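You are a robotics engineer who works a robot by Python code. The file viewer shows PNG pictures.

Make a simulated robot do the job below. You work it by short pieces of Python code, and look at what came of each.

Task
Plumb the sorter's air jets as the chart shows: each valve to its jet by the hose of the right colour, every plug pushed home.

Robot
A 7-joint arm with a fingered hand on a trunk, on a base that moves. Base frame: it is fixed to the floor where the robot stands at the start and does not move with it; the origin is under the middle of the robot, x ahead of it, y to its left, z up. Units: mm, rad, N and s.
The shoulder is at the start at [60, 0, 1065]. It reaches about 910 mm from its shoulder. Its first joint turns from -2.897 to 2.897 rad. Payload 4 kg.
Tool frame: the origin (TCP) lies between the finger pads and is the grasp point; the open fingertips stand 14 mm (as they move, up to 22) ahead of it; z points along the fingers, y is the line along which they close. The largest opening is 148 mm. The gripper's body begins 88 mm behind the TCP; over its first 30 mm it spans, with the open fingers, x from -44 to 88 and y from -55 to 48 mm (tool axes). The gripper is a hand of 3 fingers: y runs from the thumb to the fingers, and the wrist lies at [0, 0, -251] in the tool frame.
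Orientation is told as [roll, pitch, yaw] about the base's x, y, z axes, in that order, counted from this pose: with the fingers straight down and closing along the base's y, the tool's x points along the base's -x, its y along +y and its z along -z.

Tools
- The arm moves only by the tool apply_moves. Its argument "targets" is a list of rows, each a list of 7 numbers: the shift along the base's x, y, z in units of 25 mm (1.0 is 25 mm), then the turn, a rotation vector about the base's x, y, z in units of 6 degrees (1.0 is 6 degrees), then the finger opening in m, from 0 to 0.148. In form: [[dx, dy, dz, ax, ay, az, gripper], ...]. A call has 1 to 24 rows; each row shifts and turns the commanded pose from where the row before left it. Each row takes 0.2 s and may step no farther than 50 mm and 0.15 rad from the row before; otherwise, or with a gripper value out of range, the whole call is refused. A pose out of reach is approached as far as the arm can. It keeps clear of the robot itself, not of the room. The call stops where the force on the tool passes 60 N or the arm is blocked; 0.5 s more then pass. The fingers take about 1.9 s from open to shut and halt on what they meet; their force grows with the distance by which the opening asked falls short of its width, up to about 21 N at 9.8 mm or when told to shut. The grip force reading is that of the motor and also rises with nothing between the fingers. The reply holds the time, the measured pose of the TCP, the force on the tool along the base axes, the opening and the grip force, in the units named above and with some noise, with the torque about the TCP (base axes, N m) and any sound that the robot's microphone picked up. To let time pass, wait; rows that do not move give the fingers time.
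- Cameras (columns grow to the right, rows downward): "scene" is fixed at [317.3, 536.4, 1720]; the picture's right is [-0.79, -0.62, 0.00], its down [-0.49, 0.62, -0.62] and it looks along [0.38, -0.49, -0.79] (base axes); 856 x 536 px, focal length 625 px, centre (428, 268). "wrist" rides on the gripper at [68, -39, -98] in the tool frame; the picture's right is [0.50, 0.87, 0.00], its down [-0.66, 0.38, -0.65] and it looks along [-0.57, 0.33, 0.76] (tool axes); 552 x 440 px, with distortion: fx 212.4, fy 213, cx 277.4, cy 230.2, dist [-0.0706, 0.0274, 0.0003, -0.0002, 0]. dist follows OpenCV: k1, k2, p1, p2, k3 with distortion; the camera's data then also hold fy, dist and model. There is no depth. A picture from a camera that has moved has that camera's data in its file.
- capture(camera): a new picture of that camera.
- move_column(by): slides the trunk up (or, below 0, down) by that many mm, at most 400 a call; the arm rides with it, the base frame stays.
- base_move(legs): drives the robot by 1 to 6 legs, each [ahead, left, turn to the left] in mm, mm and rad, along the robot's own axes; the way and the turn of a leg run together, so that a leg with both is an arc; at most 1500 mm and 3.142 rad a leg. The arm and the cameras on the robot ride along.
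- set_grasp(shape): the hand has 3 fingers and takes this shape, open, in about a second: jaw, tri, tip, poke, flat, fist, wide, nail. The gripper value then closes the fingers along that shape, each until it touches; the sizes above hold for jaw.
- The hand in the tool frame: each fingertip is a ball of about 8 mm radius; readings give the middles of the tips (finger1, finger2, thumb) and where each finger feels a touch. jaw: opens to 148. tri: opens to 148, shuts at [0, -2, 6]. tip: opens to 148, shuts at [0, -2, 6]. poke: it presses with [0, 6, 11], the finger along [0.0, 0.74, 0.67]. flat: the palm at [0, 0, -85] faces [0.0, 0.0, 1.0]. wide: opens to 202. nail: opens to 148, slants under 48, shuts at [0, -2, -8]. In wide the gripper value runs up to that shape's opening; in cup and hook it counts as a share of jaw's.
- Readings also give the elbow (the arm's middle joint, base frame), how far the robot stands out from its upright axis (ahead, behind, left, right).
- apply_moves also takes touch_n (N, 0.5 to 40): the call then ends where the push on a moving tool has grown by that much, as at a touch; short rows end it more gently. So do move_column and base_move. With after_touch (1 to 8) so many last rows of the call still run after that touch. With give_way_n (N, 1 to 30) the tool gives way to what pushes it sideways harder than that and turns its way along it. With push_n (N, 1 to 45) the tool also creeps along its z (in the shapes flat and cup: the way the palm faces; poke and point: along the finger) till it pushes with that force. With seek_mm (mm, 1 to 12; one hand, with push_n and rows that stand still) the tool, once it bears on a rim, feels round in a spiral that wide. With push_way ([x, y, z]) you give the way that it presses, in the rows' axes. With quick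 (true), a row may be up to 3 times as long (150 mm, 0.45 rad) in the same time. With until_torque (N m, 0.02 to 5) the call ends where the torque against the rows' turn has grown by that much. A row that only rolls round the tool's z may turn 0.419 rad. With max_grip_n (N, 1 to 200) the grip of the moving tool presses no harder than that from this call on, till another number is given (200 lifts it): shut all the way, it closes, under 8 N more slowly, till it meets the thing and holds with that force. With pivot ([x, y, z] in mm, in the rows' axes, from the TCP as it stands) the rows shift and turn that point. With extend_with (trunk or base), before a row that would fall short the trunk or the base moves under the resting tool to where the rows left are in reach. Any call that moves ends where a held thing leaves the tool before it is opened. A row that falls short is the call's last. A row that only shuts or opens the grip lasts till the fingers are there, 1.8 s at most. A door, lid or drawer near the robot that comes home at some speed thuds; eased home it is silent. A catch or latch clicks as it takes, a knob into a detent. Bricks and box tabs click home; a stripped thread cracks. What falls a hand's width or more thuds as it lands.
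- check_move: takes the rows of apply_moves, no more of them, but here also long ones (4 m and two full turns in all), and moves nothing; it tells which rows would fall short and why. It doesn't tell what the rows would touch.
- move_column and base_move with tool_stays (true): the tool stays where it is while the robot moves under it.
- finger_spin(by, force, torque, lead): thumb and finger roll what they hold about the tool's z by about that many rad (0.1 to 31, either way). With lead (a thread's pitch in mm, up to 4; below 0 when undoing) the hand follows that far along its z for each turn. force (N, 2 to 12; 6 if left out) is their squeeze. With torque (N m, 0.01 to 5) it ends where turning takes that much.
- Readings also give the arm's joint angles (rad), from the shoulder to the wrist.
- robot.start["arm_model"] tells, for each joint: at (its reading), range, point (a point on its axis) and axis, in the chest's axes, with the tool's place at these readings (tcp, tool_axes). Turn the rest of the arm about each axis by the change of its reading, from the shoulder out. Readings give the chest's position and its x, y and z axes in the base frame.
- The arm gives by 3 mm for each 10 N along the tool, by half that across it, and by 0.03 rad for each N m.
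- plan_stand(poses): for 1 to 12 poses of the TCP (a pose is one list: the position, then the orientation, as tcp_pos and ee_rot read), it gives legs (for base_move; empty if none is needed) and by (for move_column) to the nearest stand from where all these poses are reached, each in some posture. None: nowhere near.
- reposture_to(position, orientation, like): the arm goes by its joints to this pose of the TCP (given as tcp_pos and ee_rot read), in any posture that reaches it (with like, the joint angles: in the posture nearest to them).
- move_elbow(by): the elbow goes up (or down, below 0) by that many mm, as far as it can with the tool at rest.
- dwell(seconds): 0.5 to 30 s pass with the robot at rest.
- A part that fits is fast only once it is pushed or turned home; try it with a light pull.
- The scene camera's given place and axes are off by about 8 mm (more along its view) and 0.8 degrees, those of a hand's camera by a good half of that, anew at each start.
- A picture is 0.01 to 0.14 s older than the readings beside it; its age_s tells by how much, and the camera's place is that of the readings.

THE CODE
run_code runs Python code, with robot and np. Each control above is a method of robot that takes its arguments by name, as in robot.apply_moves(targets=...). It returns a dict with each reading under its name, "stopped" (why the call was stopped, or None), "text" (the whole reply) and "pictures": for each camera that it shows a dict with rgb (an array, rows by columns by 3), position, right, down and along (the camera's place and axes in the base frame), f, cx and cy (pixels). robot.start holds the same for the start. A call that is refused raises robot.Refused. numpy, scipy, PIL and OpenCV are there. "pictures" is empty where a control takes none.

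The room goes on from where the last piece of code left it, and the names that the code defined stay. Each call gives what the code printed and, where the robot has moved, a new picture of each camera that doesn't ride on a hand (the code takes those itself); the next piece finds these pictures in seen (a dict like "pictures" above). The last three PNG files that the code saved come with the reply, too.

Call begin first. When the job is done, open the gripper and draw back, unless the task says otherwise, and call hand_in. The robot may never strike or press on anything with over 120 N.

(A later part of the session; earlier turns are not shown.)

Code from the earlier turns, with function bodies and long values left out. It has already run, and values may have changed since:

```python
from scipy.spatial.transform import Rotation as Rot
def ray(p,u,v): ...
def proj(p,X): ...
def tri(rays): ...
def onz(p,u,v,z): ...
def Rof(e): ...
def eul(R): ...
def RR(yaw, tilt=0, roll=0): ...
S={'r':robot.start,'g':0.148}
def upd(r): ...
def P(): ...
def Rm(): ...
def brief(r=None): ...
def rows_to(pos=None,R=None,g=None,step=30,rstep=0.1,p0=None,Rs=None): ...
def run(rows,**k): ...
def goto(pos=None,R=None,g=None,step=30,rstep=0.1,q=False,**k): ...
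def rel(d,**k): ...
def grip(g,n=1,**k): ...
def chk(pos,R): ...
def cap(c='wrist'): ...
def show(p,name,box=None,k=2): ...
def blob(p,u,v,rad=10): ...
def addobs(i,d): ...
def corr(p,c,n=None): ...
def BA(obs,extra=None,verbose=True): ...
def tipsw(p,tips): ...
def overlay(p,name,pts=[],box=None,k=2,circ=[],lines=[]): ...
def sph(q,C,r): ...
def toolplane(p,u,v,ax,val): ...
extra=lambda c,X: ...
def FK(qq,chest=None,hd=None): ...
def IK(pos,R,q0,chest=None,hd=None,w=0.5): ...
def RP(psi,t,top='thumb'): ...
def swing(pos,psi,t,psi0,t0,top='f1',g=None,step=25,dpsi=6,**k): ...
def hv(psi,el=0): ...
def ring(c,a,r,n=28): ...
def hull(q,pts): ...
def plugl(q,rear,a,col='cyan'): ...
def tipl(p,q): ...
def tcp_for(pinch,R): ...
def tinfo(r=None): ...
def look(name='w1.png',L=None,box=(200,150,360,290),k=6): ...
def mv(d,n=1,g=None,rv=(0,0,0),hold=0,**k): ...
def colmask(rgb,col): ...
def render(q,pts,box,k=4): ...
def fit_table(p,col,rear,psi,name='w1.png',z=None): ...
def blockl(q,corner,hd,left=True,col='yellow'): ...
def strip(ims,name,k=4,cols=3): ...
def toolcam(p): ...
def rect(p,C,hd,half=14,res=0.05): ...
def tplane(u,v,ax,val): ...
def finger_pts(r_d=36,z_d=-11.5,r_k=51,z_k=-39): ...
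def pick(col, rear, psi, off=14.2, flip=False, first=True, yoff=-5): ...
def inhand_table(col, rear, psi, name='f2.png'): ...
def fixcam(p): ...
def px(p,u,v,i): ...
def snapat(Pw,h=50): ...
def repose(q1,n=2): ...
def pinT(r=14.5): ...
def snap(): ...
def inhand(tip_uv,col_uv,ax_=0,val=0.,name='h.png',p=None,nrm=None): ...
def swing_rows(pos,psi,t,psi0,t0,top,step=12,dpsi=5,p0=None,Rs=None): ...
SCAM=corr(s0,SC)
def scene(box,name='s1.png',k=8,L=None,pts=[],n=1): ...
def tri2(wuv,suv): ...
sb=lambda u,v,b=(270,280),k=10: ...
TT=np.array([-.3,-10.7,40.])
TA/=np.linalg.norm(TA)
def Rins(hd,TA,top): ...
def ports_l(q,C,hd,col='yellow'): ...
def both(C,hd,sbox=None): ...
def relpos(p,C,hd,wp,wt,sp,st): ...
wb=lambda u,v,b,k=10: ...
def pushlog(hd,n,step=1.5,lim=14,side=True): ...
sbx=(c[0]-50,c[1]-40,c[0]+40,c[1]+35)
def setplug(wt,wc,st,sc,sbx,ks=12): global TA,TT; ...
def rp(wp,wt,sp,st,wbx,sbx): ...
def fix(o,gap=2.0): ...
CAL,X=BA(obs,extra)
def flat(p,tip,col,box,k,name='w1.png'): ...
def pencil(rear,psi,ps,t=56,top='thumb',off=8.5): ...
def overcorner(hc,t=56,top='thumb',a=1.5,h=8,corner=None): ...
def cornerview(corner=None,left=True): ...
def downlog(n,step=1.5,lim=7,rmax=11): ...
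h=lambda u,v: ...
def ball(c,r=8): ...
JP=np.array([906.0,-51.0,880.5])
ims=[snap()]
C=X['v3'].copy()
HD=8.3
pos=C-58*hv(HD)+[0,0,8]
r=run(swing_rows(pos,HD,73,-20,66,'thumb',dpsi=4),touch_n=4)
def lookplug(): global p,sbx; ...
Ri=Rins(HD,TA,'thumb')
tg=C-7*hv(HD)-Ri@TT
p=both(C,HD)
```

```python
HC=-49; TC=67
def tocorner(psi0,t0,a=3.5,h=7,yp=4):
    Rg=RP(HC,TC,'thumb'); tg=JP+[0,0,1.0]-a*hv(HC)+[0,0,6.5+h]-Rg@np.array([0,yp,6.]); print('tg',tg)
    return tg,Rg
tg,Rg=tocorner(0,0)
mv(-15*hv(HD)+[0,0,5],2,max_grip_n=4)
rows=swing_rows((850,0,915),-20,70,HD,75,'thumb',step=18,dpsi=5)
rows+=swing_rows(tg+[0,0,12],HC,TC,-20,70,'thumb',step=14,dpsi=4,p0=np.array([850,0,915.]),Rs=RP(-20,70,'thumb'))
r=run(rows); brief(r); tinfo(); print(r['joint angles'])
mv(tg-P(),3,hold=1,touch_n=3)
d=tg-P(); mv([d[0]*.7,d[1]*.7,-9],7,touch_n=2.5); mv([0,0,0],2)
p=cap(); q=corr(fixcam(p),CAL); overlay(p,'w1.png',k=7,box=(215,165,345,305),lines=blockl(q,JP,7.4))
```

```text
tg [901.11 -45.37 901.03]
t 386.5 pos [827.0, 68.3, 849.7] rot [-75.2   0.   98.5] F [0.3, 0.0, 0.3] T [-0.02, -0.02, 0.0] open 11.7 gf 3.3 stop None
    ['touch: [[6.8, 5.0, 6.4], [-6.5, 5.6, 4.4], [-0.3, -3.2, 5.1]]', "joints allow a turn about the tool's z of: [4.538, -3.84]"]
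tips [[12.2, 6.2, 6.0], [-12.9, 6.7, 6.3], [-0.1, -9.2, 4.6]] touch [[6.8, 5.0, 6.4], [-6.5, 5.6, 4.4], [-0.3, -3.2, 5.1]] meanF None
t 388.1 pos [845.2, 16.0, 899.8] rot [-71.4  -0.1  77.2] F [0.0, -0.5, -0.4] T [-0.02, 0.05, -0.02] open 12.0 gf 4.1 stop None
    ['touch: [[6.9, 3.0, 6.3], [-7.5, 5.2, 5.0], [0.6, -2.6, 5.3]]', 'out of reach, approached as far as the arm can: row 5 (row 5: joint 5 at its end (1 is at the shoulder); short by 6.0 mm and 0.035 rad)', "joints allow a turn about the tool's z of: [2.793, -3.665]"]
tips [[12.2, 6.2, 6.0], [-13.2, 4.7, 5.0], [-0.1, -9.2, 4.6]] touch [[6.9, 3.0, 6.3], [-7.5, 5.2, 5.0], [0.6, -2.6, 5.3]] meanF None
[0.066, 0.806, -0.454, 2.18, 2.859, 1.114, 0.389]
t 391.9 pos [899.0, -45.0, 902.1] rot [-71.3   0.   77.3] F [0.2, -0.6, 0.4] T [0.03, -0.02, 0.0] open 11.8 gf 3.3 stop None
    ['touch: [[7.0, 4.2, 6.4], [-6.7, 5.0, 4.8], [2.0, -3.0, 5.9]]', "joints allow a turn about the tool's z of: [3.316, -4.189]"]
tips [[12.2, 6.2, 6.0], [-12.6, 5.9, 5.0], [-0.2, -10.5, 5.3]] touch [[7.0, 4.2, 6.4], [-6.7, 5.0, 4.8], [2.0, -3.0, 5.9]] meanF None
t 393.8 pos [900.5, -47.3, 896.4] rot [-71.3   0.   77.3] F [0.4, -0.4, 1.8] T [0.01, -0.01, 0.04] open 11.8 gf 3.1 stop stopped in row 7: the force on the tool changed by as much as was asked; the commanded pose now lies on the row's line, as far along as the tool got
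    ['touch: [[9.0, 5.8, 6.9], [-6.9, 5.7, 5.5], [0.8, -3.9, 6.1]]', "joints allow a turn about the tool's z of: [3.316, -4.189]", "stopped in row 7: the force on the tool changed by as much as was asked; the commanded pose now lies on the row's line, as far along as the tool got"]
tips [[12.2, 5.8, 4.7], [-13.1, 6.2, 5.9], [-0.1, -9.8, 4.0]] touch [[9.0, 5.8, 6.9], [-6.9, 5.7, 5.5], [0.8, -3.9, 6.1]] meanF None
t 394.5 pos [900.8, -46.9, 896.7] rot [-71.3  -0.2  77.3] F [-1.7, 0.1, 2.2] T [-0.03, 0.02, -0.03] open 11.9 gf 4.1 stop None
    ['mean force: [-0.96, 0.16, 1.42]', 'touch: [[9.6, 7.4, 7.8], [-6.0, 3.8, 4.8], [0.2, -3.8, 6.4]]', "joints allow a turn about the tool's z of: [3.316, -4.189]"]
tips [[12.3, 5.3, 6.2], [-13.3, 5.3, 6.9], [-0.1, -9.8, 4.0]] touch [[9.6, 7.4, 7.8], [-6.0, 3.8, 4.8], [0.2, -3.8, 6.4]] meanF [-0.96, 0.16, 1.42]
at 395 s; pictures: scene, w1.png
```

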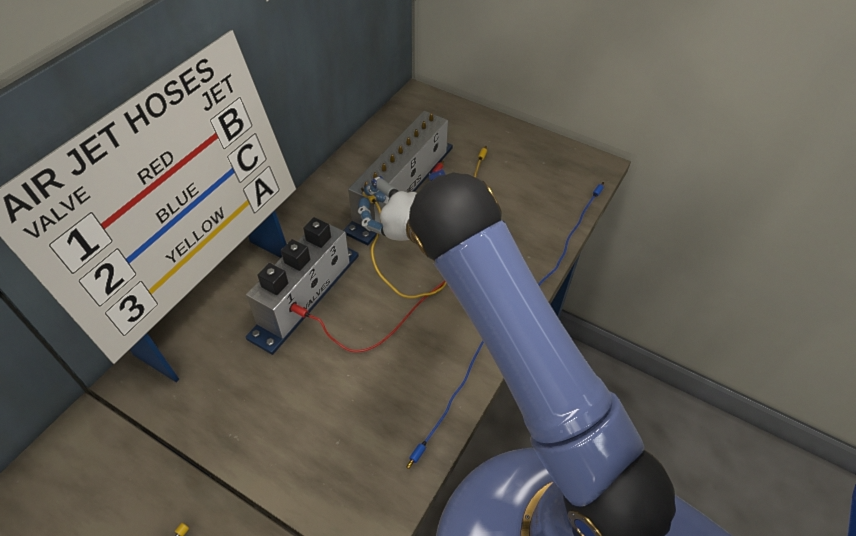

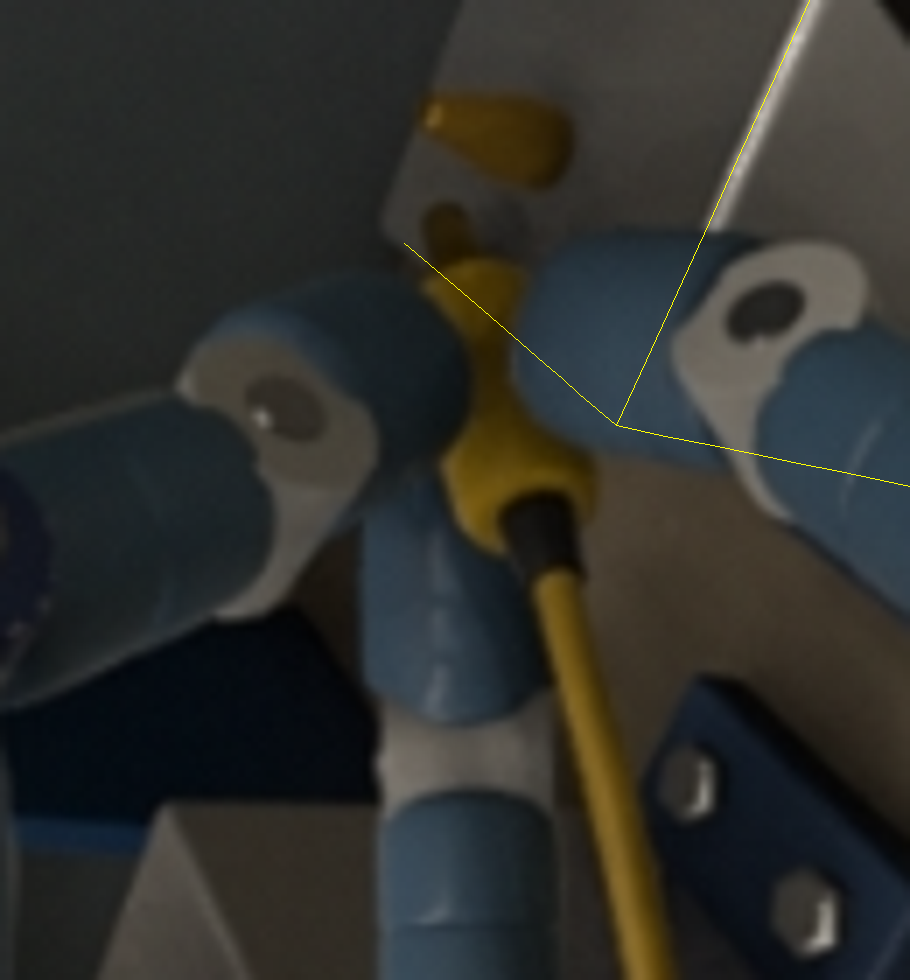

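```python
def run(rows,**k):
    for i in range(0,len(rows),24):
        r=upd(robot.apply_moves(targets=rows[i:i+24],**k)); S['g']=rows[min(i+23,len(rows)-1)][6]
        if 'out of reach' in r['text']:
            brief(r); print(r['joint angles']); raise RuntimeError('fell short')
        if r['stopped']: break
    return r
mv([-6,0,22],5,hold=1); print(S['r']['joint angles'],S['r']['elbow'])
r=upd(robot.move_elbow(by=-120)); brief(r); tinfo(); print(r['joint angles'],r['elbow'])
tg,Rg=tocorner(0,0); chk(tg+[0,0,14],Rg)
```

```text
t 395.8 pos [895.1, -44.1, 917.8] rot [-71.2  -0.1  77.4] F [0.4, 0.4, 0.7] T [-0.03, -0.02, -0.01] open 11.7 gf 3.2 stop None
    ['touch: [[6.4, 4.7, 5.9], [-7.4, 4.2, 5.0], [1.2, -2.8, 6.4]]', "joints allow a turn about the tool's z of: [3.316, -4.363]"]
tips [[13.2, 6.0, 5.4], [-13.0, 5.7, 5.3], [-0.1, -9.8, 4.0]] touch [[6.4, 4.7, 5.9], [-7.4, 4.2, 5.0], [1.2, -2.8, 6.4]] meanF None
[0.178, 0.85, -0.454, 1.92, 2.71, 0.956, 0.511] [560.1, 165.4, 1264.0]
t 397.2 pos [893.5, -44.4, 919.2] rot [-71.   -0.1  77.2] F [1.4, 0.4, -0.4] T [0.02, -0.02, 0.02] open 12.5 gf 4.0 stop None
    ['touch: [[7.2, 3.7, 4.5], [-6.8, 3.3, 4.9], [0.7, -3.0, 6.2]]']
tips [[12.3, 6.1, 4.5], [-13.2, 5.6, 4.6], [-0.1, -9.8, 4.0]] touch [[7.2, 3.7, 4.5], [-6.8, 3.3, 4.9], [0.7, -3.0, 6.2]] meanF None
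[-0.291, 1.271, -1.138, 1.922, 2.805, 1.182, 1.157] [611.6, 287.7, 1150.2]
tg [901.11 -45.37 901.03]
would fall short: row 1 (row 1: joint 5 at its end (1 is at the shoulder); short by 7.0 mm and 0.506 rad; another posture of the arm reaches the last pose; with extend_with the robot looks for a place from which the rows are in reach)
fingertips at the last pose, as now bent (base frame): [[894.0, -56.0, 906.0], [913.0, -40.0, 907.0], [907.0, -53.0, 921.0]]
at 397 s; pictures: scene
```

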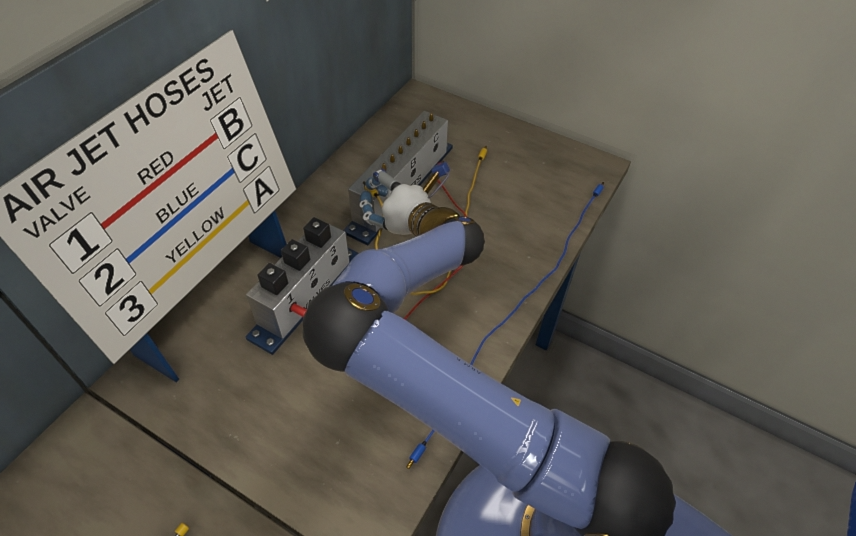

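```python
def path(wps,psi0,t0,top='thumb',step=14,dpsi=5):
    rows=[];p0=P();Rs=Rm()
    for pos,ps,t in wps:
        rows+=swing_rows(pos,ps,t,psi0,t0,top,step=step,dpsi=dpsi,p0=p0,Rs=Rs); p0=np.array(pos,float);Rs=RP(ps,t,top);psi0,t0=ps,t
    return rows
def okrows(rows):
    if len(rows)>24:
        m=int(np.ceil(len(rows)/24)); rr=[]
        for i in range(0,len(rows),m):
            g=np.array(rows[i:i+m]); R=Rot.identity()
            for x in g: R=Rot.from_rotvec(np.radians(6*x[3:6]))*R
            rr.append([*map(float,g[:,:3].sum(0)),*map(float,np.degrees(R.as_rotvec())/6),float(g[-1,6])])
        rows=rr
    t=robot.check_move(targets=rows)['text']; print(t.split('\n')[0]); return t.startswith('every')
TC=66; tg,Rg=tocorner(0,0)
rows=path([((897,-45,922),-18,57),((900,-46,922),HC,56),(tg+[0,0,6],HC,TC)],-12.8,71)
if okrows(rows):
    r=run(rows,touch_n=4); brief(r); tinfo(); print(r['joint angles'])
    p=cap(); q=corr(fixcam(p),CAL); overlay(p,'w1.png',k=7,box=(215,165,345,305),lines=blockl(q,JP,7.4))
```

```text
tg [901.18 -45.45 901.09]
every row is in reach
t 400.4 pos [901.8, -46.0, 903.6] rot [-66.2  -0.1  40.7] F [0.4, 0.0, -0.2] T [-0.04, 0.01, -0.01] open 12.5 gf 3.9 stop None
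    ['touch: [[6.7, 4.4, 5.8], [-7.0, 4.9, 5.1], [0.8, -3.0, 5.8]]', "joints allow a turn about the tool's z of: [1.396, -5.934]"]
tips [[11.2, 6.5, 7.1], [-12.8, 5.6, 5.1], [-0.1, -9.8, 4.0]] touch [[6.7, 4.4, 5.8], [-7.0, 4.9, 5.1], [0.8, -3.0, 5.8]] meanF None
[-0.6, 1.436, -1.281, 1.765, 2.609, 0.276, 1.929]
at 400 s; pictures: scene, w1.png
```

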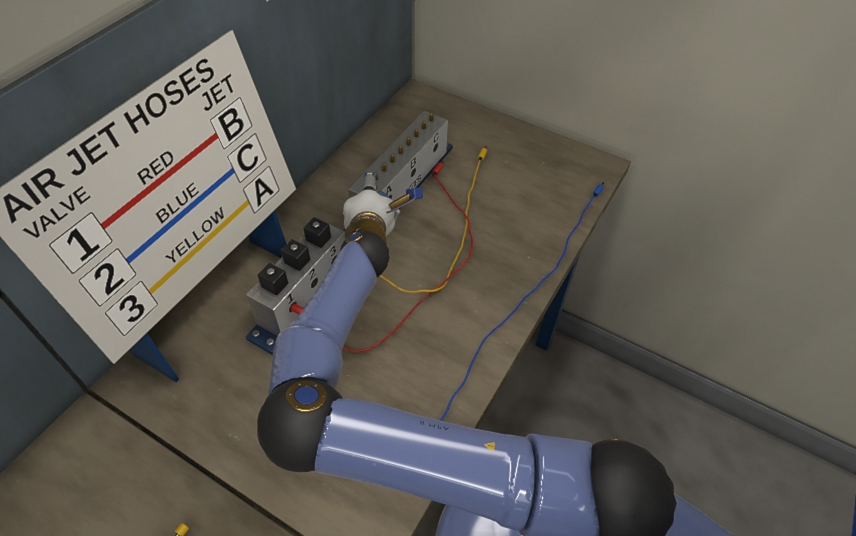

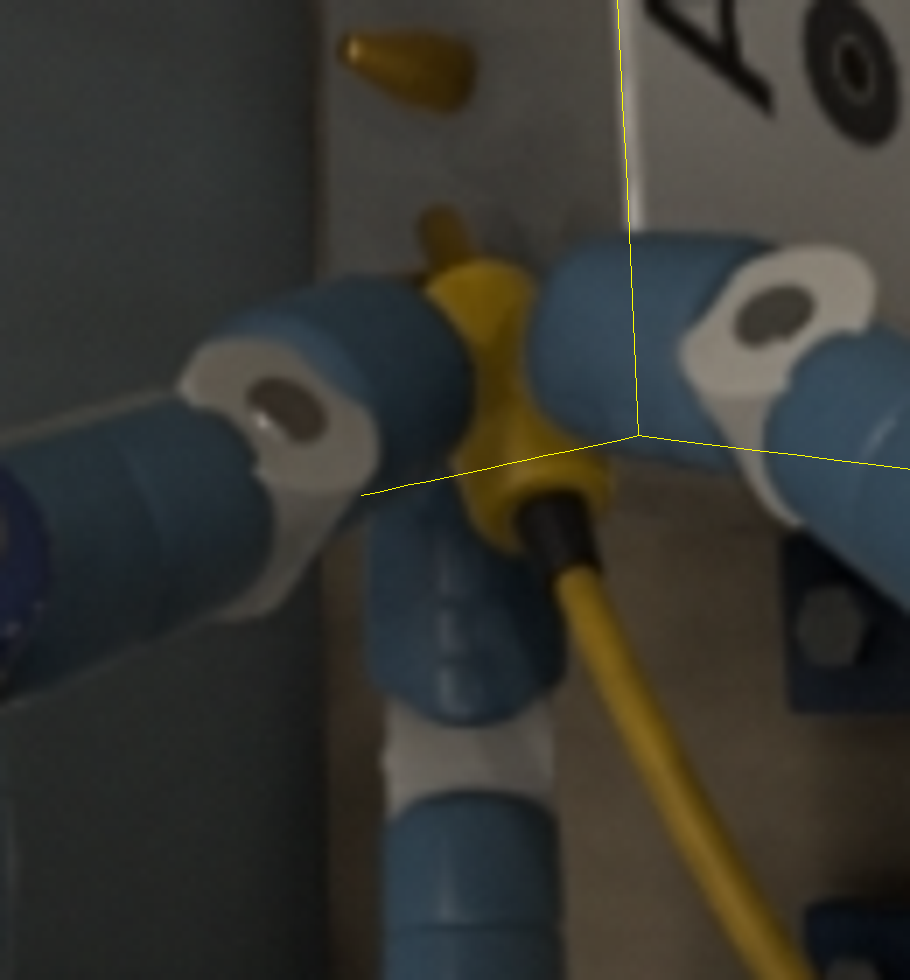

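```python
d=tg-P(); mv([d[0]*.5,d[1]*.5,-10],8,touch_n=2.5); ims=[snap()]
mv([0,0,-2.5],2,hold=2); ims.append(snap())
r=run([[0,0,-1.0/25,0,0,0,0],[0,0,-1.0/25,0,0,0,.016]]+[[0,0,0,0,0,0,.016]]*4); brief(r); tinfo(); ims.append(snap())
mv([0,0,0],4,g=0,max_grip_n=6); ims.append(snap())
strip(ims,'w1.png',k=4,cols=2)
```

```text
t 402.4 pos [900.7, -46.6, 895.5] rot [-66.2  -0.1  40.8] F [-1.1, -0.1, 0.6] T [-0.01, -0.02, 0.01] open 12.5 gf 4.2 stop None
    ['touch: [[7.0, 5.3, 5.4], [-7.9, 4.6, 5.0], [1.3, -4.4, 6.1]]', "joints allow a turn about the tool's z of: [1.396, -5.934]"]
tips [[11.2, 6.5, 7.1], [-13.0, 5.8, 5.7], [-0.1, -9.8, 4.0]] touch [[7.0, 5.3, 5.4], [-7.9, 4.6, 5.0], [1.3, -4.4, 6.1]] meanF None
t 403.3 pos [901.2, -46.0, 894.7] rot [-66.2  -0.1  40.8] F [0.4, 1.1, 1.3] T [-0.02, -0.01, 0.01] open 12.5 gf 4.6 stop None
    ['mean force: [0.21, 0.21, 1.87]', 'touch: [[7.2, 5.0, 5.6], [-6.7, 5.3, 5.4], [1.3, -4.1, 6.9]]', "joints allow a turn about the tool's z of: [1.396, -5.934]"]
tips [[11.2, 6.5, 7.1], [-13.0, 5.8, 5.7], [-0.1, -9.8, 4.0]] touch [[7.2, 5.0, 5.6], [-6.7, 5.3, 5.4], [1.3, -4.1, 6.9]] meanF [0.21, 0.21, 1.87]
t 405.0 pos [900.1, -46.3, 892.6] rot [-66.2  -0.1  40.8] F [-1.2, -0.1, 1.9] T [-0.06, -0.01, 0.03] open 16.5 gf 0.0 stop None
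    ['mean force: [-0.73, 0.5, 2.71]', 'touch: [-, -, [1.1, -7.5, 6.9]]', "joints allow a turn about the tool's z of: [1.396, -5.934]"]
tips [[13.9, 5.8, 6.2], [-13.9, 5.9, 5.1], [-0.1, -12.9, 4.6]] touch [None, None, [1.1, -7.5, 6.9]] meanF [-0.73, 0.5, 2.71]
t 405.9 pos [900.9, -46.6, 892.8] rot [-66.1   0.1  40.9] F [0.5, 0.3, 0.5] T [-0.03, 0.0, -0.02] open 12.5 gf 5.8 stop None
    ['mean force: [-0.08, -0.08, 0.63]', 'touch: [[6.2, 3.6, 4.8], [-6.6, 4.3, 5.0], [-0.9, -7.0, 7.9]]', "joints allow a turn about the tool's z of: [1.396, -5.934]"]
tips [[11.1, 5.7, 5.6], [-12.5, 5.4, 5.7], [-0.1, -13.8, 4.4]] touch [[6.2, 3.6, 4.8], [-6.6, 4.3, 5.0], [-0.9, -7.0, 7.9]] meanF [-0.08, -0.08, 0.63]
at 406 s; pictures: scene, w1.png
```

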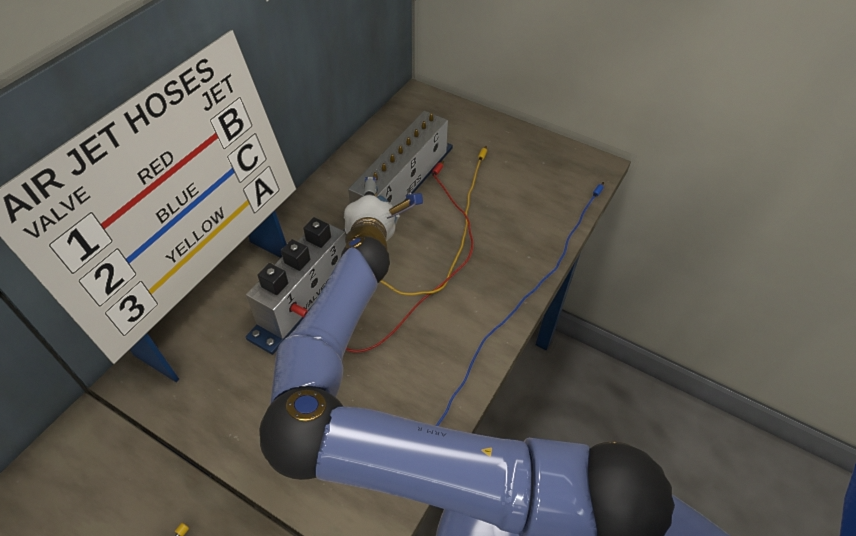

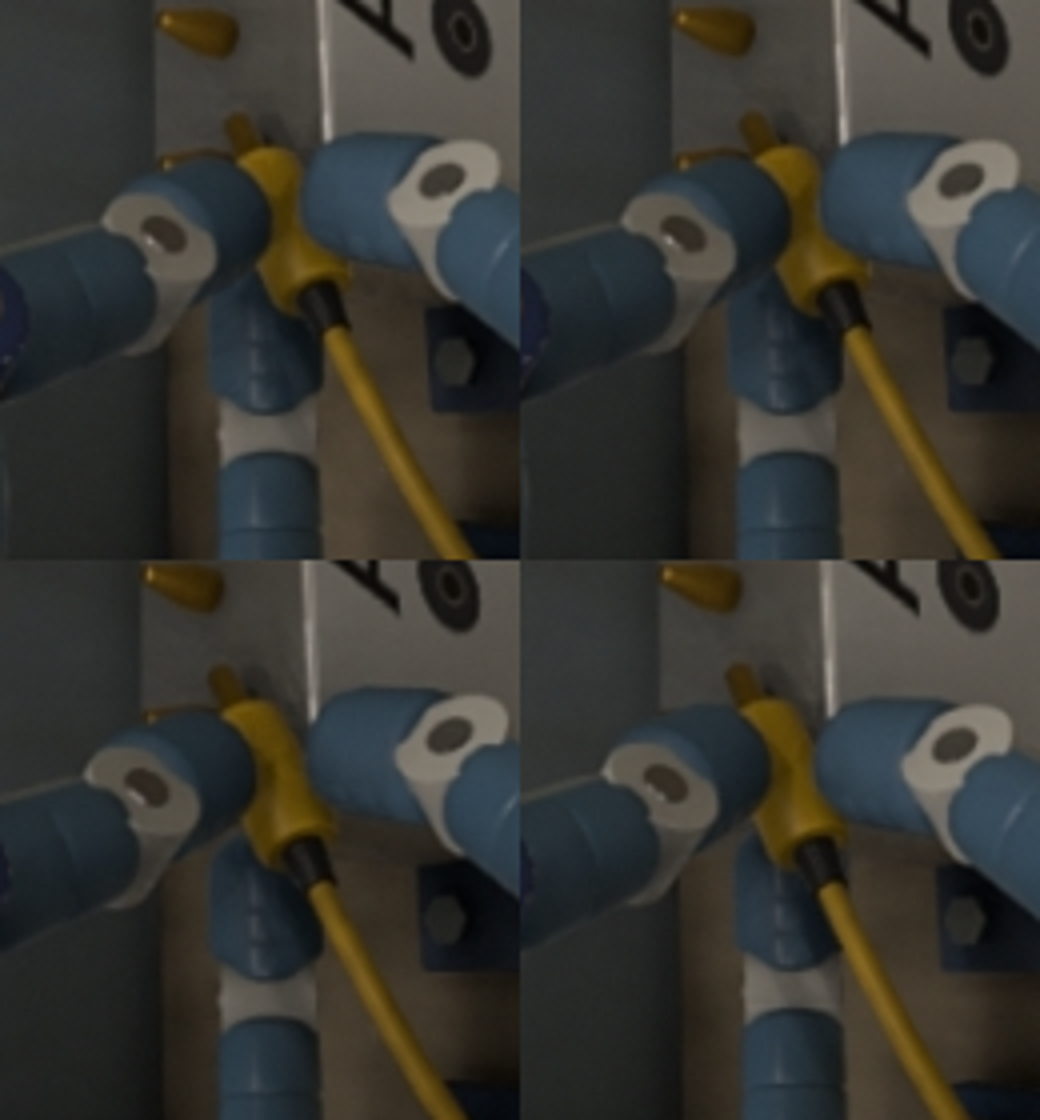

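```python
mv([0,0,-2.5],2,hold=2); ims=[snap()]
r=run([[0,0,-1.0/25,0,0,0,0],[0,0,-0.5/25,0,0,0,.018]]+[[0,0,0,0,0,0,.018]]*4); brief(r); tinfo(); ims.append(snap())
mv([0,0,0],4,g=0,max_grip_n=6); ims.append(snap())
mv([0,0,6],4,hold=2); ims.append(snap())
mv([0,0,0],4,max_grip_n=12); ims.append(snap())
mv([0,0,0],6,max_grip_n=20); ims.append(snap())
strip(ims,'w1.png',k=4,cols=3)
```

```text
t 406.9 pos [901.8, -46.6, 889.7] rot [-66.2  -0.1  40.8] F [-0.2, 1.1, 1.5] T [-0.05, -0.06, 0.02] open 12.8 gf 6.1 stop None
    ['mean force: [-0.53, 0.3, 2.12]', 'touch: [[6.1, 3.2, 5.0], [-5.9, 4.0, 3.4], [0.1, -8.9, 7.3]]', "joints allow a turn about the tool's z of: [1.396, -5.934]"]
tips [[11.3, 5.7, 5.6], [-12.5, 5.4, 5.7], [-0.1, -13.8, 4.4]] touch [[6.1, 3.2, 5.0], [-5.9, 4.0, 3.4], [0.1, -8.9, 7.3]] meanF [-0.53, 0.3, 2.12]
t 408.6 pos [901.5, -45.3, 888.3] rot [-66.2  -0.1  40.8] F [-0.6, 0.0, 2.5] T [0.02, -0.01, 0.03] open 17.9 gf 0.0 stop None
    ['mean force: [-0.42, 0.47, 2.07]', 'touch: [-, -, [-1.0, -12.3, 7.2]]', "joints allow a turn about the tool's z of: [1.396, -5.934]"]
tips [[13.2, 5.8, 6.4], [-14.5, 7.3, 6.2], [-0.3, -17.2, 5.0]] touch [None, None, [-1.0, -12.3, 7.2]] meanF [-0.42, 0.47, 2.07]
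t 410.0 pos [902.0, -46.1, 888.9] rot [-66.    0.1  41. ] F [-0.8, 2.1, 0.6] T [0.0, -0.01, 0.02] open 13.7 gf 5.3 stop None
    ['mean force: [-0.7, 1.17, 1.1]', 'touch: [[5.0, 2.5, 7.6], [-8.7, 0.5, 10.1], [-0.3, -12.2, 8.1]]', "joints allow a turn about the tool's z of: [1.396, -5.934]"]
tips [[9.8, 5.7, 6.0], [-11.7, 5.8, 5.7], [-0.3, -17.2, 5.0]] touch [[5.0, 2.5, 7.6], [-8.7, 0.5, 10.1], [-0.3, -12.2, 8.1]] meanF [-0.7, 1.17, 1.1]
t 411.4 pos [901.4, -48.1, 891.7] rot [-66.   -0.1  40.8] F [-1.9, 1.5, -1.8] T [0.01, 0.02, -0.01] open 14.1 gf 6.2 stop None
    ['mean force: [-1.88, 1.97, -1.12]', 'touch: [[5.4, 3.4, 6.9], [-7.0, 2.5, 8.2], [-0.3, -11.2, 7.2]]', "joints allow a turn about the tool's z of: [1.396, -5.934]"]
tips [[9.4, 5.7, 6.6], [-10.0, 5.1, 5.8], [-0.3, -17.2, 5.0]] touch [[5.4, 3.4, 6.9], [-7.0, 2.5, 8.2], [-0.3, -11.2, 7.2]] meanF [-1.88, 1.97, -1.12]
t 412.3 pos [901.1, -48.0, 891.6] rot [-66.   -0.1  40.8] F [-2.3, 2.1, -1.8] T [0.05, 0.04, 0.0] open 14.3 gf 12.5 stop None
    ['mean force: [-2.49, 2.45, -1.27]', 'touch: [[4.7, 4.0, 7.8], [-7.3, 3.3, 6.3], [0.1, -10.7, 5.2]]', "joints allow a turn about the tool's z of: [1.396, -5.934]"]
tips [[9.7, 4.8, 5.3], [-10.0, 5.1, 5.8], [0.3, -16.1, 5.1]] touch [[4.7, 4.0, 7.8], [-7.3, 3.3, 6.3], [0.1, -10.7, 5.2]] meanF [-2.49, 2.45, -1.27]
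t 413.6 pos [900.6, -46.8, 891.8] rot [-66.   -0.1  40.8] F [-3.9, 2.2, -1.7] T [-0.01, 0.04, 0.04] open 15.2 gf 19.6 stop None
    ['mean force: [-3.07, 2.28, -1.97]', 'touch: [[4.5, 2.8, 5.0], [-6.8, 2.0, 5.8], [0.3, -11.0, 6.0]]', "joints allow a turn about the tool's z of: [1.396, -5.934]"]
tips [[8.3, 4.9, 5.4], [-9.5, 5.0, 5.0], [-0.5, -14.8, 3.6]] touch [[4.5, 2.8, 5.0], [-6.8, 2.0, 5.8], [0.3, -11.0, 6.0]] meanF [-3.07, 2.28, -1.97]
at 414 s; pictures: scene, w1.png
```

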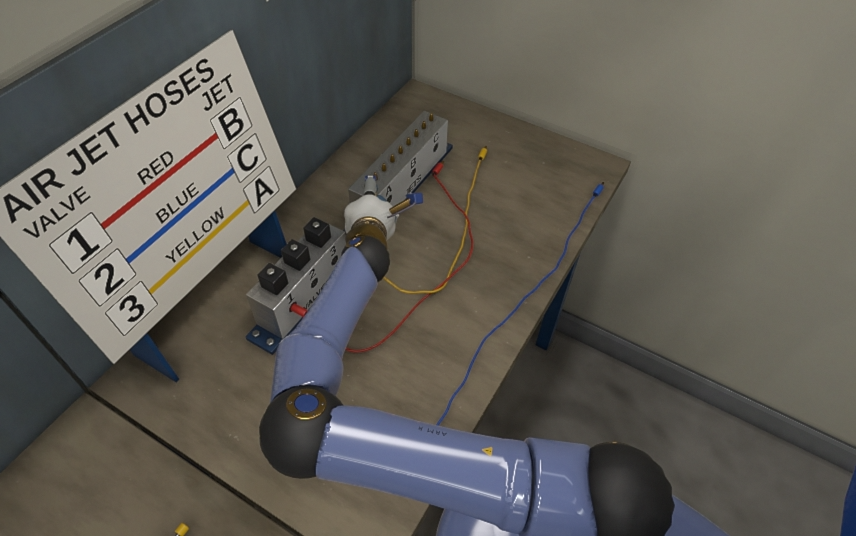

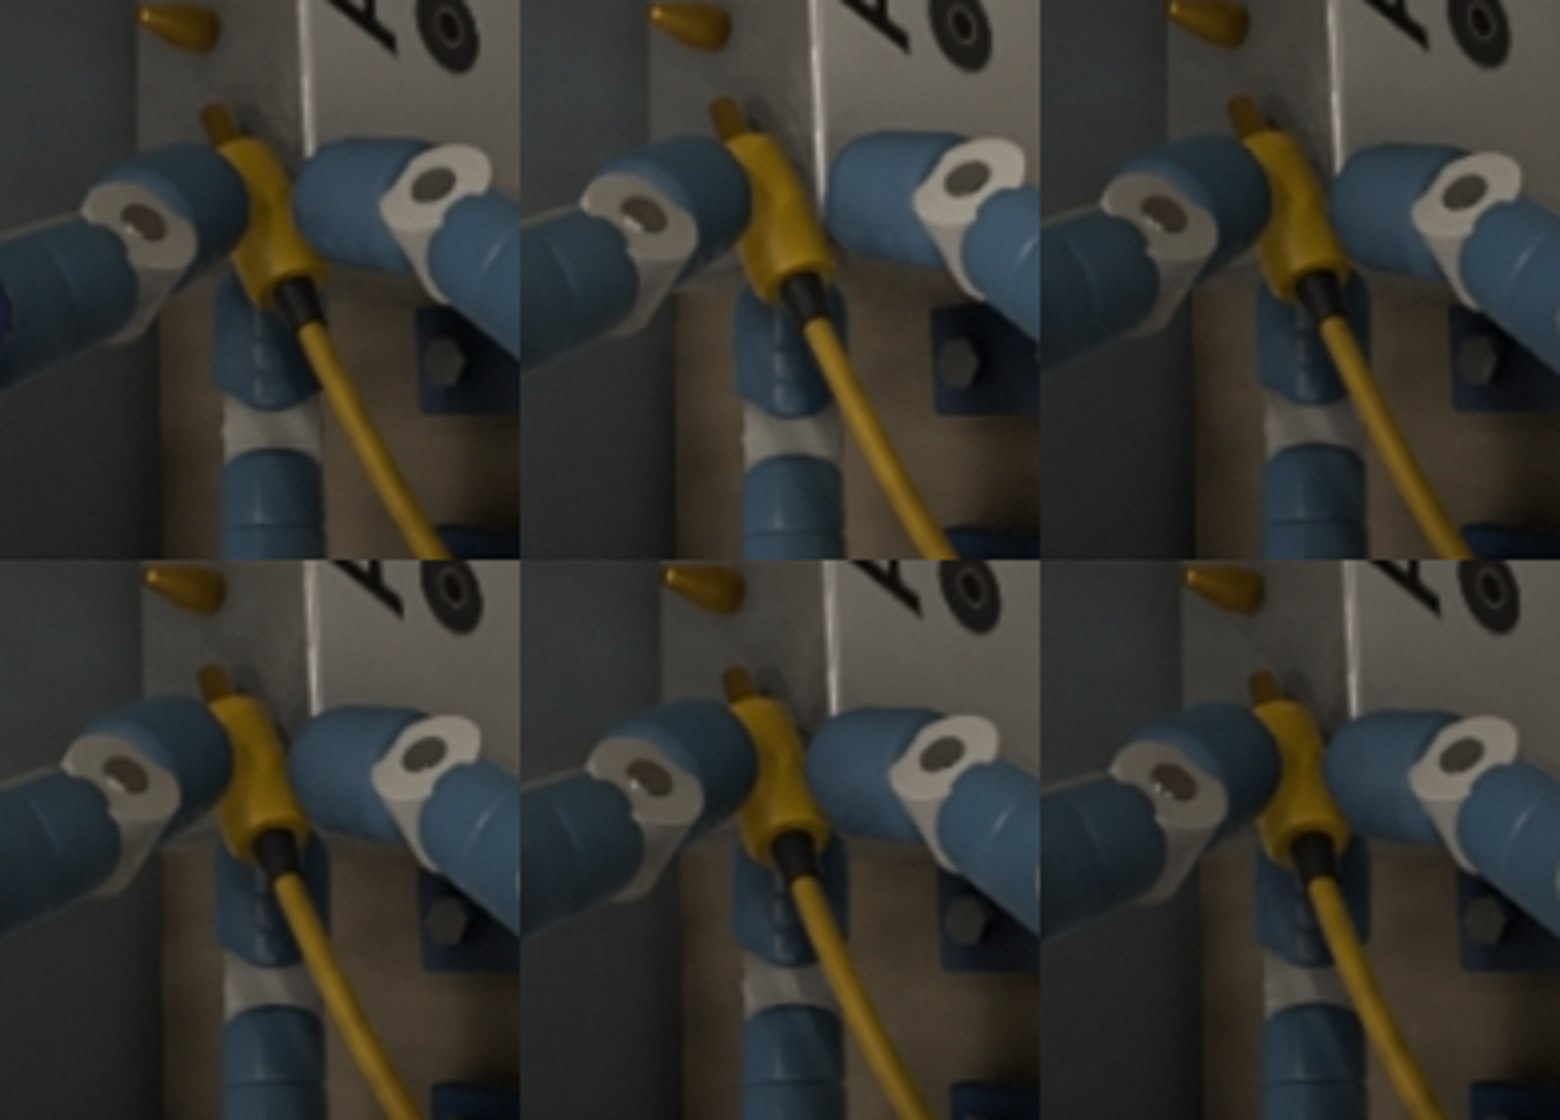

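```python
mv([0,0,0],3,max_grip_n=6)
mv(-6*hv(HC)+[0,0,2.5],5,hold=2); ims=[snap()]
mv([0,0,0],4,max_grip_n=12); ims.append(snap())
mv([0,0,0],8,max_grip_n=20); ims.append(snap())
mv([0,0,0],8); ims.append(snap())
strip(ims,'w1.png',k=4,cols=2)
```

```text
t 414.7 pos [901.0, -46.6, 892.3] rot [-66.2  -0.1  41. ] F [-2.2, 3.1, 0.2] T [0.02, 0.05, 0.01] open 14.1 gf 7.2 stop None
    ['mean force: [-2.79, 2.49, -1.03]', 'touch: [[4.9, 1.5, 6.1], [-5.9, 3.0, 7.4], [0.1, -11.3, 6.9]]', "joints allow a turn about the tool's z of: [1.396, -5.934]"]
tips [[8.5, 4.6, 4.7], [-9.7, 5.2, 4.5], [0.6, -17.0, 4.7]] touch [[4.9, 1.5, 6.1], [-5.9, 3.0, 7.4], [0.1, -11.3, 6.9]] meanF [-2.79, 2.49, -1.03]
t 416.2 pos [898.1, -42.4, 896.8] rot [-66.1  -0.1  40.8] F [-0.9, 0.2, -1.1] T [0.0, 0.03, 0.01] open 14.1 gf 4.4 stop None
    ['mean force: [0.2, 0.14, 0.09]', 'touch: [[4.4, 0.8, 5.1], [-5.8, 1.3, 4.8], [0.4, -10.8, 6.5]]', "joints allow a turn about the tool's z of: [1.396, -5.934]"]
tips [[8.5, 4.6, 4.7], [-11.3, 5.0, 6.4], [0.6, -17.0, 4.7]] touch [[4.4, 0.8, 5.1], [-5.8, 1.3, 4.8], [0.4, -10.8, 6.5]] meanF [0.2, 0.14, 0.09]
t 417.1 pos [898.2, -42.3, 896.8] rot [-66.1  -0.1  40.8] F [-0.9, 0.1, -0.7] T [-0.01, -0.03, 0.01] open 15.1 gf 8.9 stop None
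    ['mean force: [-0.09, -0.01, 0.11]', 'touch: [[4.8, -0.2, 3.2], [-6.0, -0.3, 4.2], [0.8, -11.6, 6.5]]', "joints allow a turn about the tool's z of: [1.396, -5.934]"]
tips [[9.5, 3.8, 4.4], [-9.6, 4.0, 5.4], [0.6, -17.0, 4.7]] touch [[4.8, -0.2, 3.2], [-6.0, -0.3, 4.2], [0.8, -11.6, 6.5]] meanF [-0.09, -0.01, 0.11]
t 418.8 pos [898.2, -42.3, 896.8] rot [-66.1  -0.1  40.8] F [-0.4, 0.0, 0.5] T [-0.01, 0.03, 0.01] open 15.0 gf 13.9 stop None
    ['mean force: [-0.09, -0.05, -0.1]', 'touch: [[4.6, 0.0, 4.0], [-5.0, 0.5, 3.7], [0.1, -10.8, 6.1]]', "joints allow a turn about the tool's z of: [1.396, -5.934]"]
tips [[9.5, 3.8, 4.4], [-9.6, 4.0, 5.4], [0.7, -15.2, 4.6]] touch [[4.6, 0.0, 4.0], [-5.0, 0.5, 3.7], [0.1, -10.8, 6.1]] meanF [-0.09, -0.05, -0.1]
t 420.5 pos [898.2, -42.3, 896.8] rot [-66.1  -0.1  40.8] F [-0.4, -0.8, 0.0] T [0.0, -0.05, 0.04] open 15.0 gf 13.8 stop None
    ['mean force: [0.16, -0.04, -0.23]', 'touch: [[5.5, 0.3, 4.2], [-6.9, -0.1, 4.0], [0.1, -10.6, 5.6]]', "joints allow a turn about the tool's z of: [1.396, -5.934]"]
tips [[9.5, 3.8, 4.4], [-9.6, 4.0, 5.4], [0.7, -15.2, 4.6]] touch [[5.5, 0.3, 4.2], [-6.9, -0.1, 4.0], [0.1, -10.6, 5.6]] meanF [0.16, -0.04, -0.23]
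at 421 s; pictures: scene, w1.png
```

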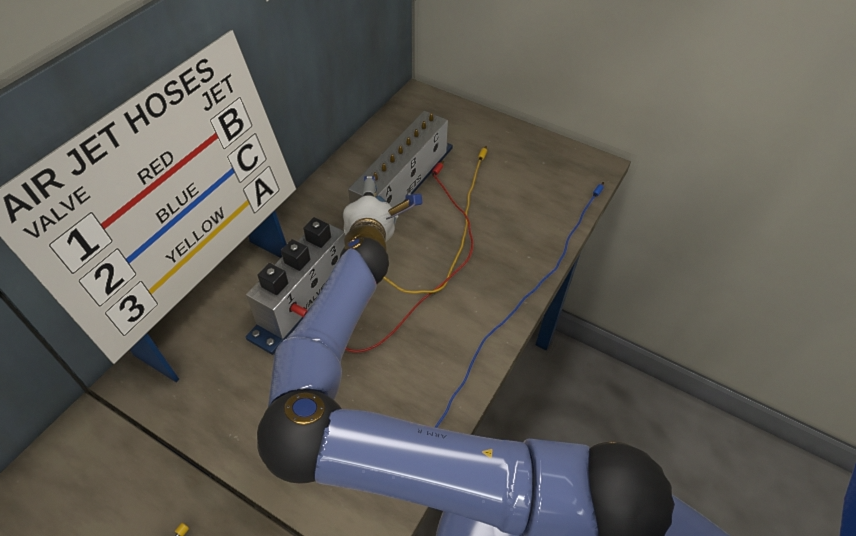

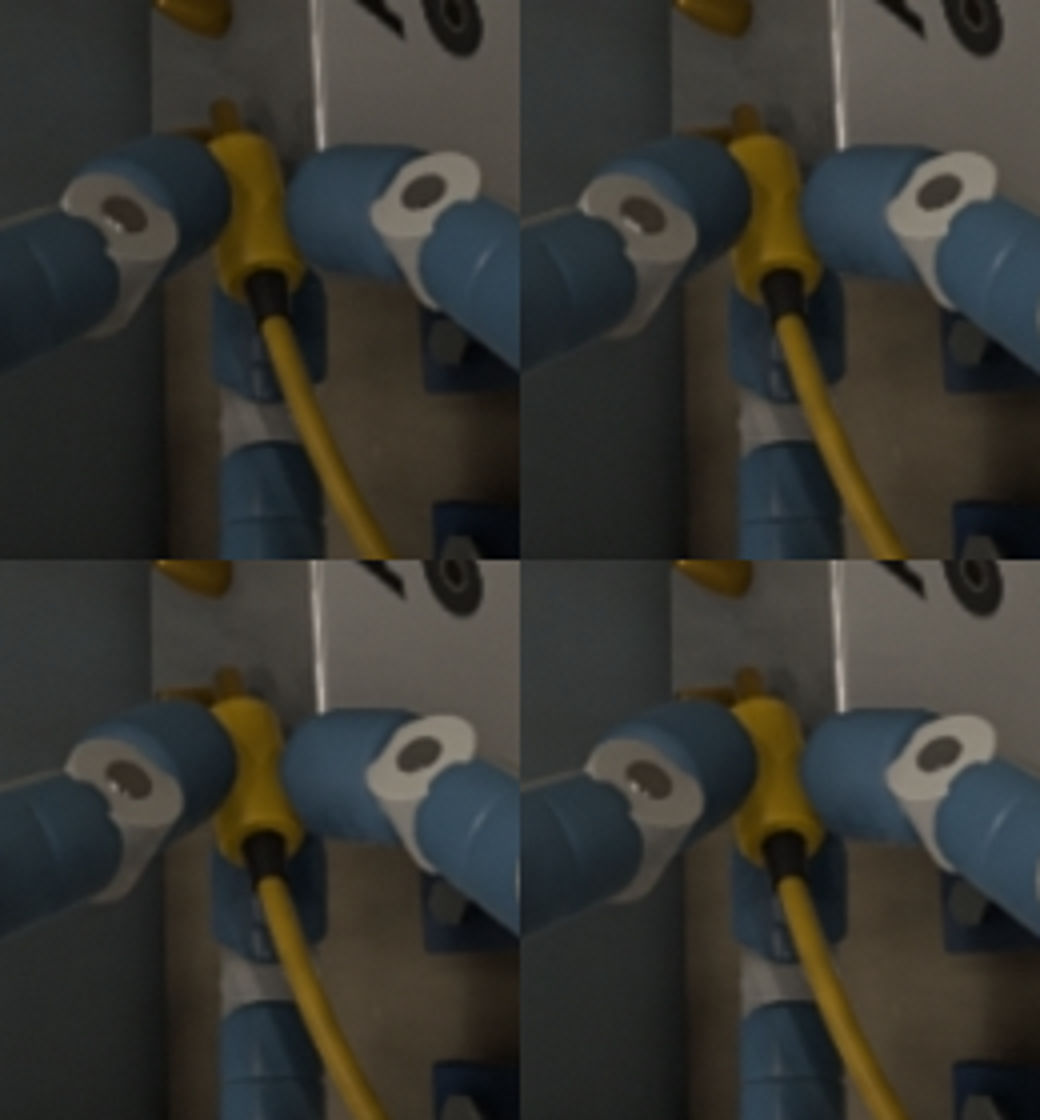

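```python
pos=C-58*hv(HD)+[0,0,3]
rows=path([((893,-36,915),HC,58),((850,0,915),-20,62),(pos,HD,74)],HC,66,dpsi=4)
if okrows(rows):
    r=run(rows,max_grip_n=9); brief(r); tinfo(); print(r['joint angles'],r['elbow'])
    mv([0,0,0],3,max_grip_n=20); lookplug()
```

```text
every row is in reach
t 424.6 pos [829.8, 69.5, 842.3] rot [-74.    0.3  98.1] F [-0.2, -0.2, 0.4] T [-0.03, 0.03, -0.04] open 13.7 gf 6.3 stop None
    ['touch: [[5.4, 0.9, 5.7], [-5.2, 1.4, 4.1], [0.0, -11.2, 6.1]]', "joints allow a turn about the tool's z of: [4.363, -3.84]"]
tips [[8.0, 4.9, 5.3], [-8.8, 3.4, 4.6], [0.7, -15.2, 4.6]] touch [[5.4, 0.9, 5.7], [-5.2, 1.4, 4.1], [0.0, -11.2, 6.1]] meanF None
[-0.257, 1.344, -0.923, 2.115, 2.817, 1.696, 0.81] [621.5, 288.0, 1115.7]
t 425.3 pos [829.8, 69.1, 841.9] rot [-73.9   0.2  98.2] F [1.2, 0.1, 0.5] T [-0.02, -0.03, 0.0] open 13.2 gf 14.1 stop None
    ['mean force: [0.11, -0.18, 0.08]', 'touch: [[4.2, 0.8, 5.1], [-5.2, 1.6, 4.1], [-0.5, -11.5, 6.4]]', "joints allow a turn about the tool's z of: [4.363, -3.84]"]
tips [[8.0, 4.9, 5.3], [-8.8, 3.4, 4.6], [0.7, -15.2, 4.6]] touch [[4.2, 0.8, 5.1], [-5.2, 1.6, 4.1], [-0.5, -11.5, 6.4]] meanF [0.11, -0.18, 0.08]
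(np.int64(312), np.int64(233), np.int64(392), np.int64(313))
at 425 s; pictures: scene, w1.png, s1.png
```

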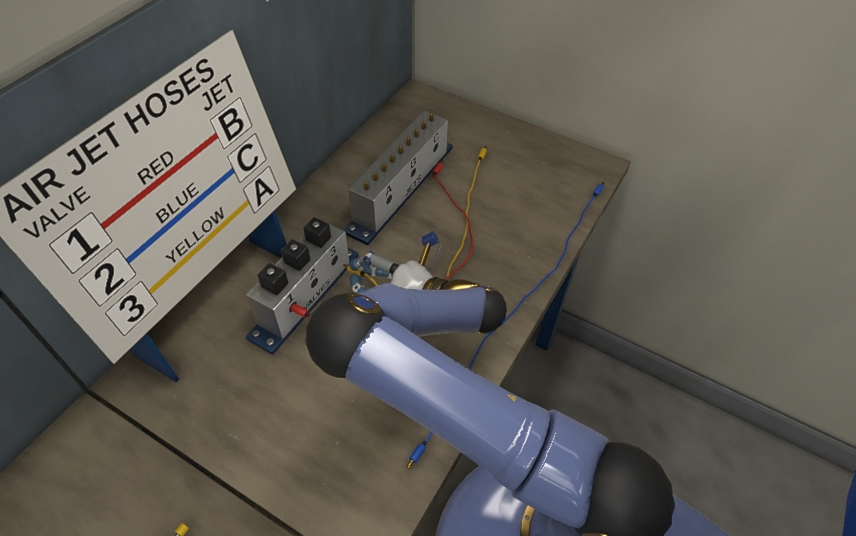

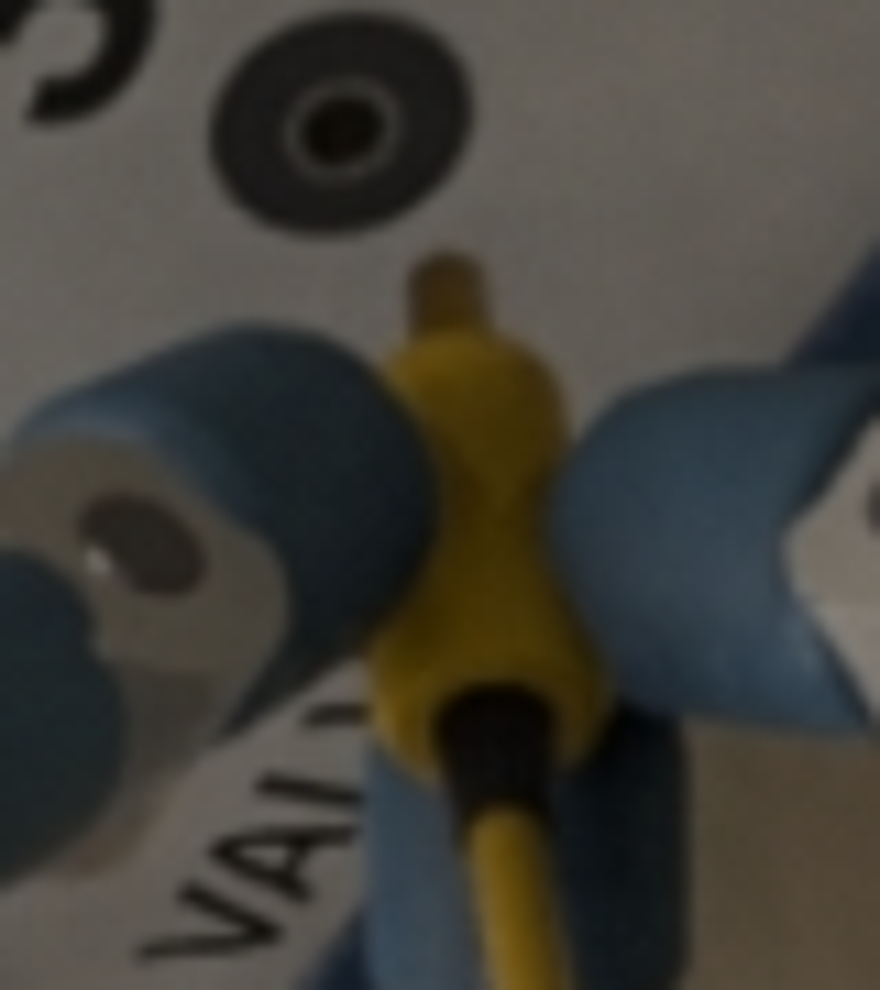

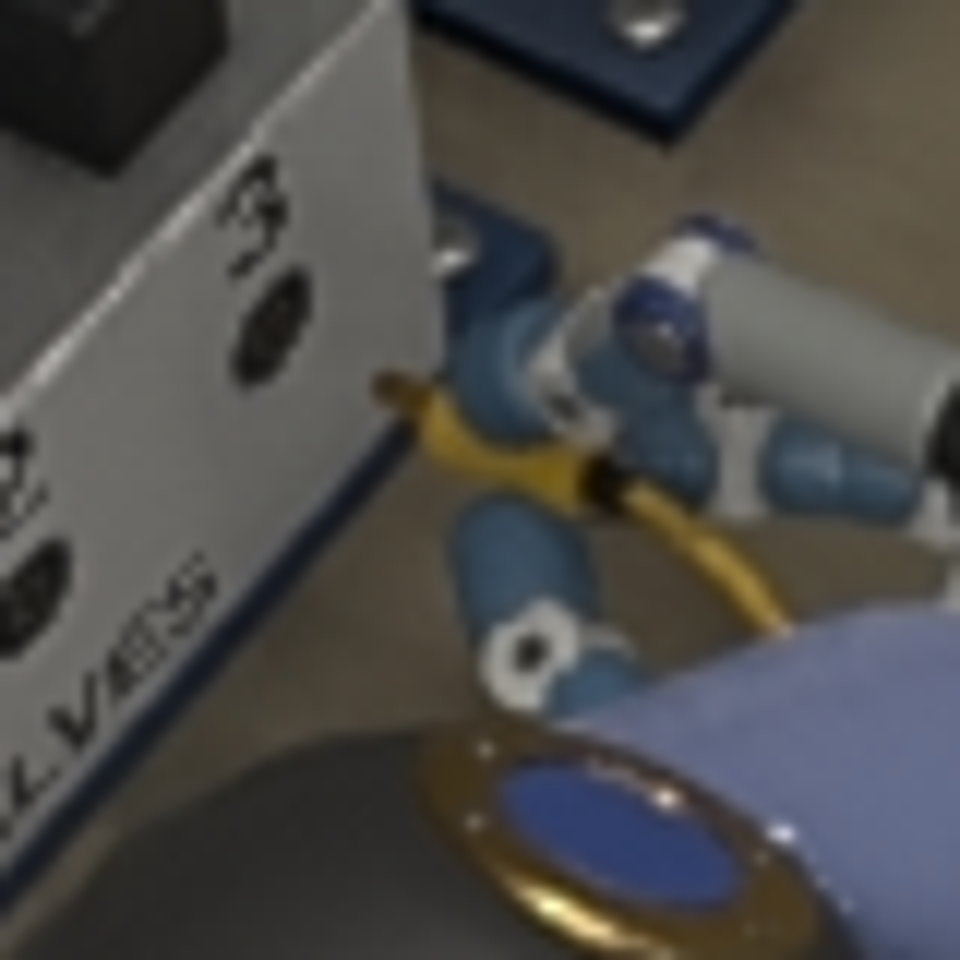

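```python
setplug((446,272),(503,815),(380,386),(624,496),sbx)
Ri=Rins(HD,TA,'thumb'); tg=C-7*hv(HD)-Ri@TT; print(tg,np.degrees(eul(Ri)))
rows=rows_to(tg,Ri,step=8,rstep=.04); okrows(rows+[[*map(float,10*hv(HD)/25),0,0,0,0]]*2)
print(robot.start['arm_model'] if 0 else '')
```

```text
stereo [ 0.44 -6.84 38.43] [-2.67 -1.11 -8.82] 0.4 0.0 47.69983556241888 [ 0.07 -0.12  0.99]
tip [ 0.   -6.65 39.39] collar [  0.   -2.7 -12. ] len 51.539014307521505 axis [ 0.   -0.08  1.  ] pitch 85.60452772790651
[ 0.22 -6.74 38.91] [ 0.03 -0.1   0.99]
[840.51  70.03 837.78] [-84.34   0.24 100.18]
every row is in reach
at 425 s; pictures: scene, h.png
```

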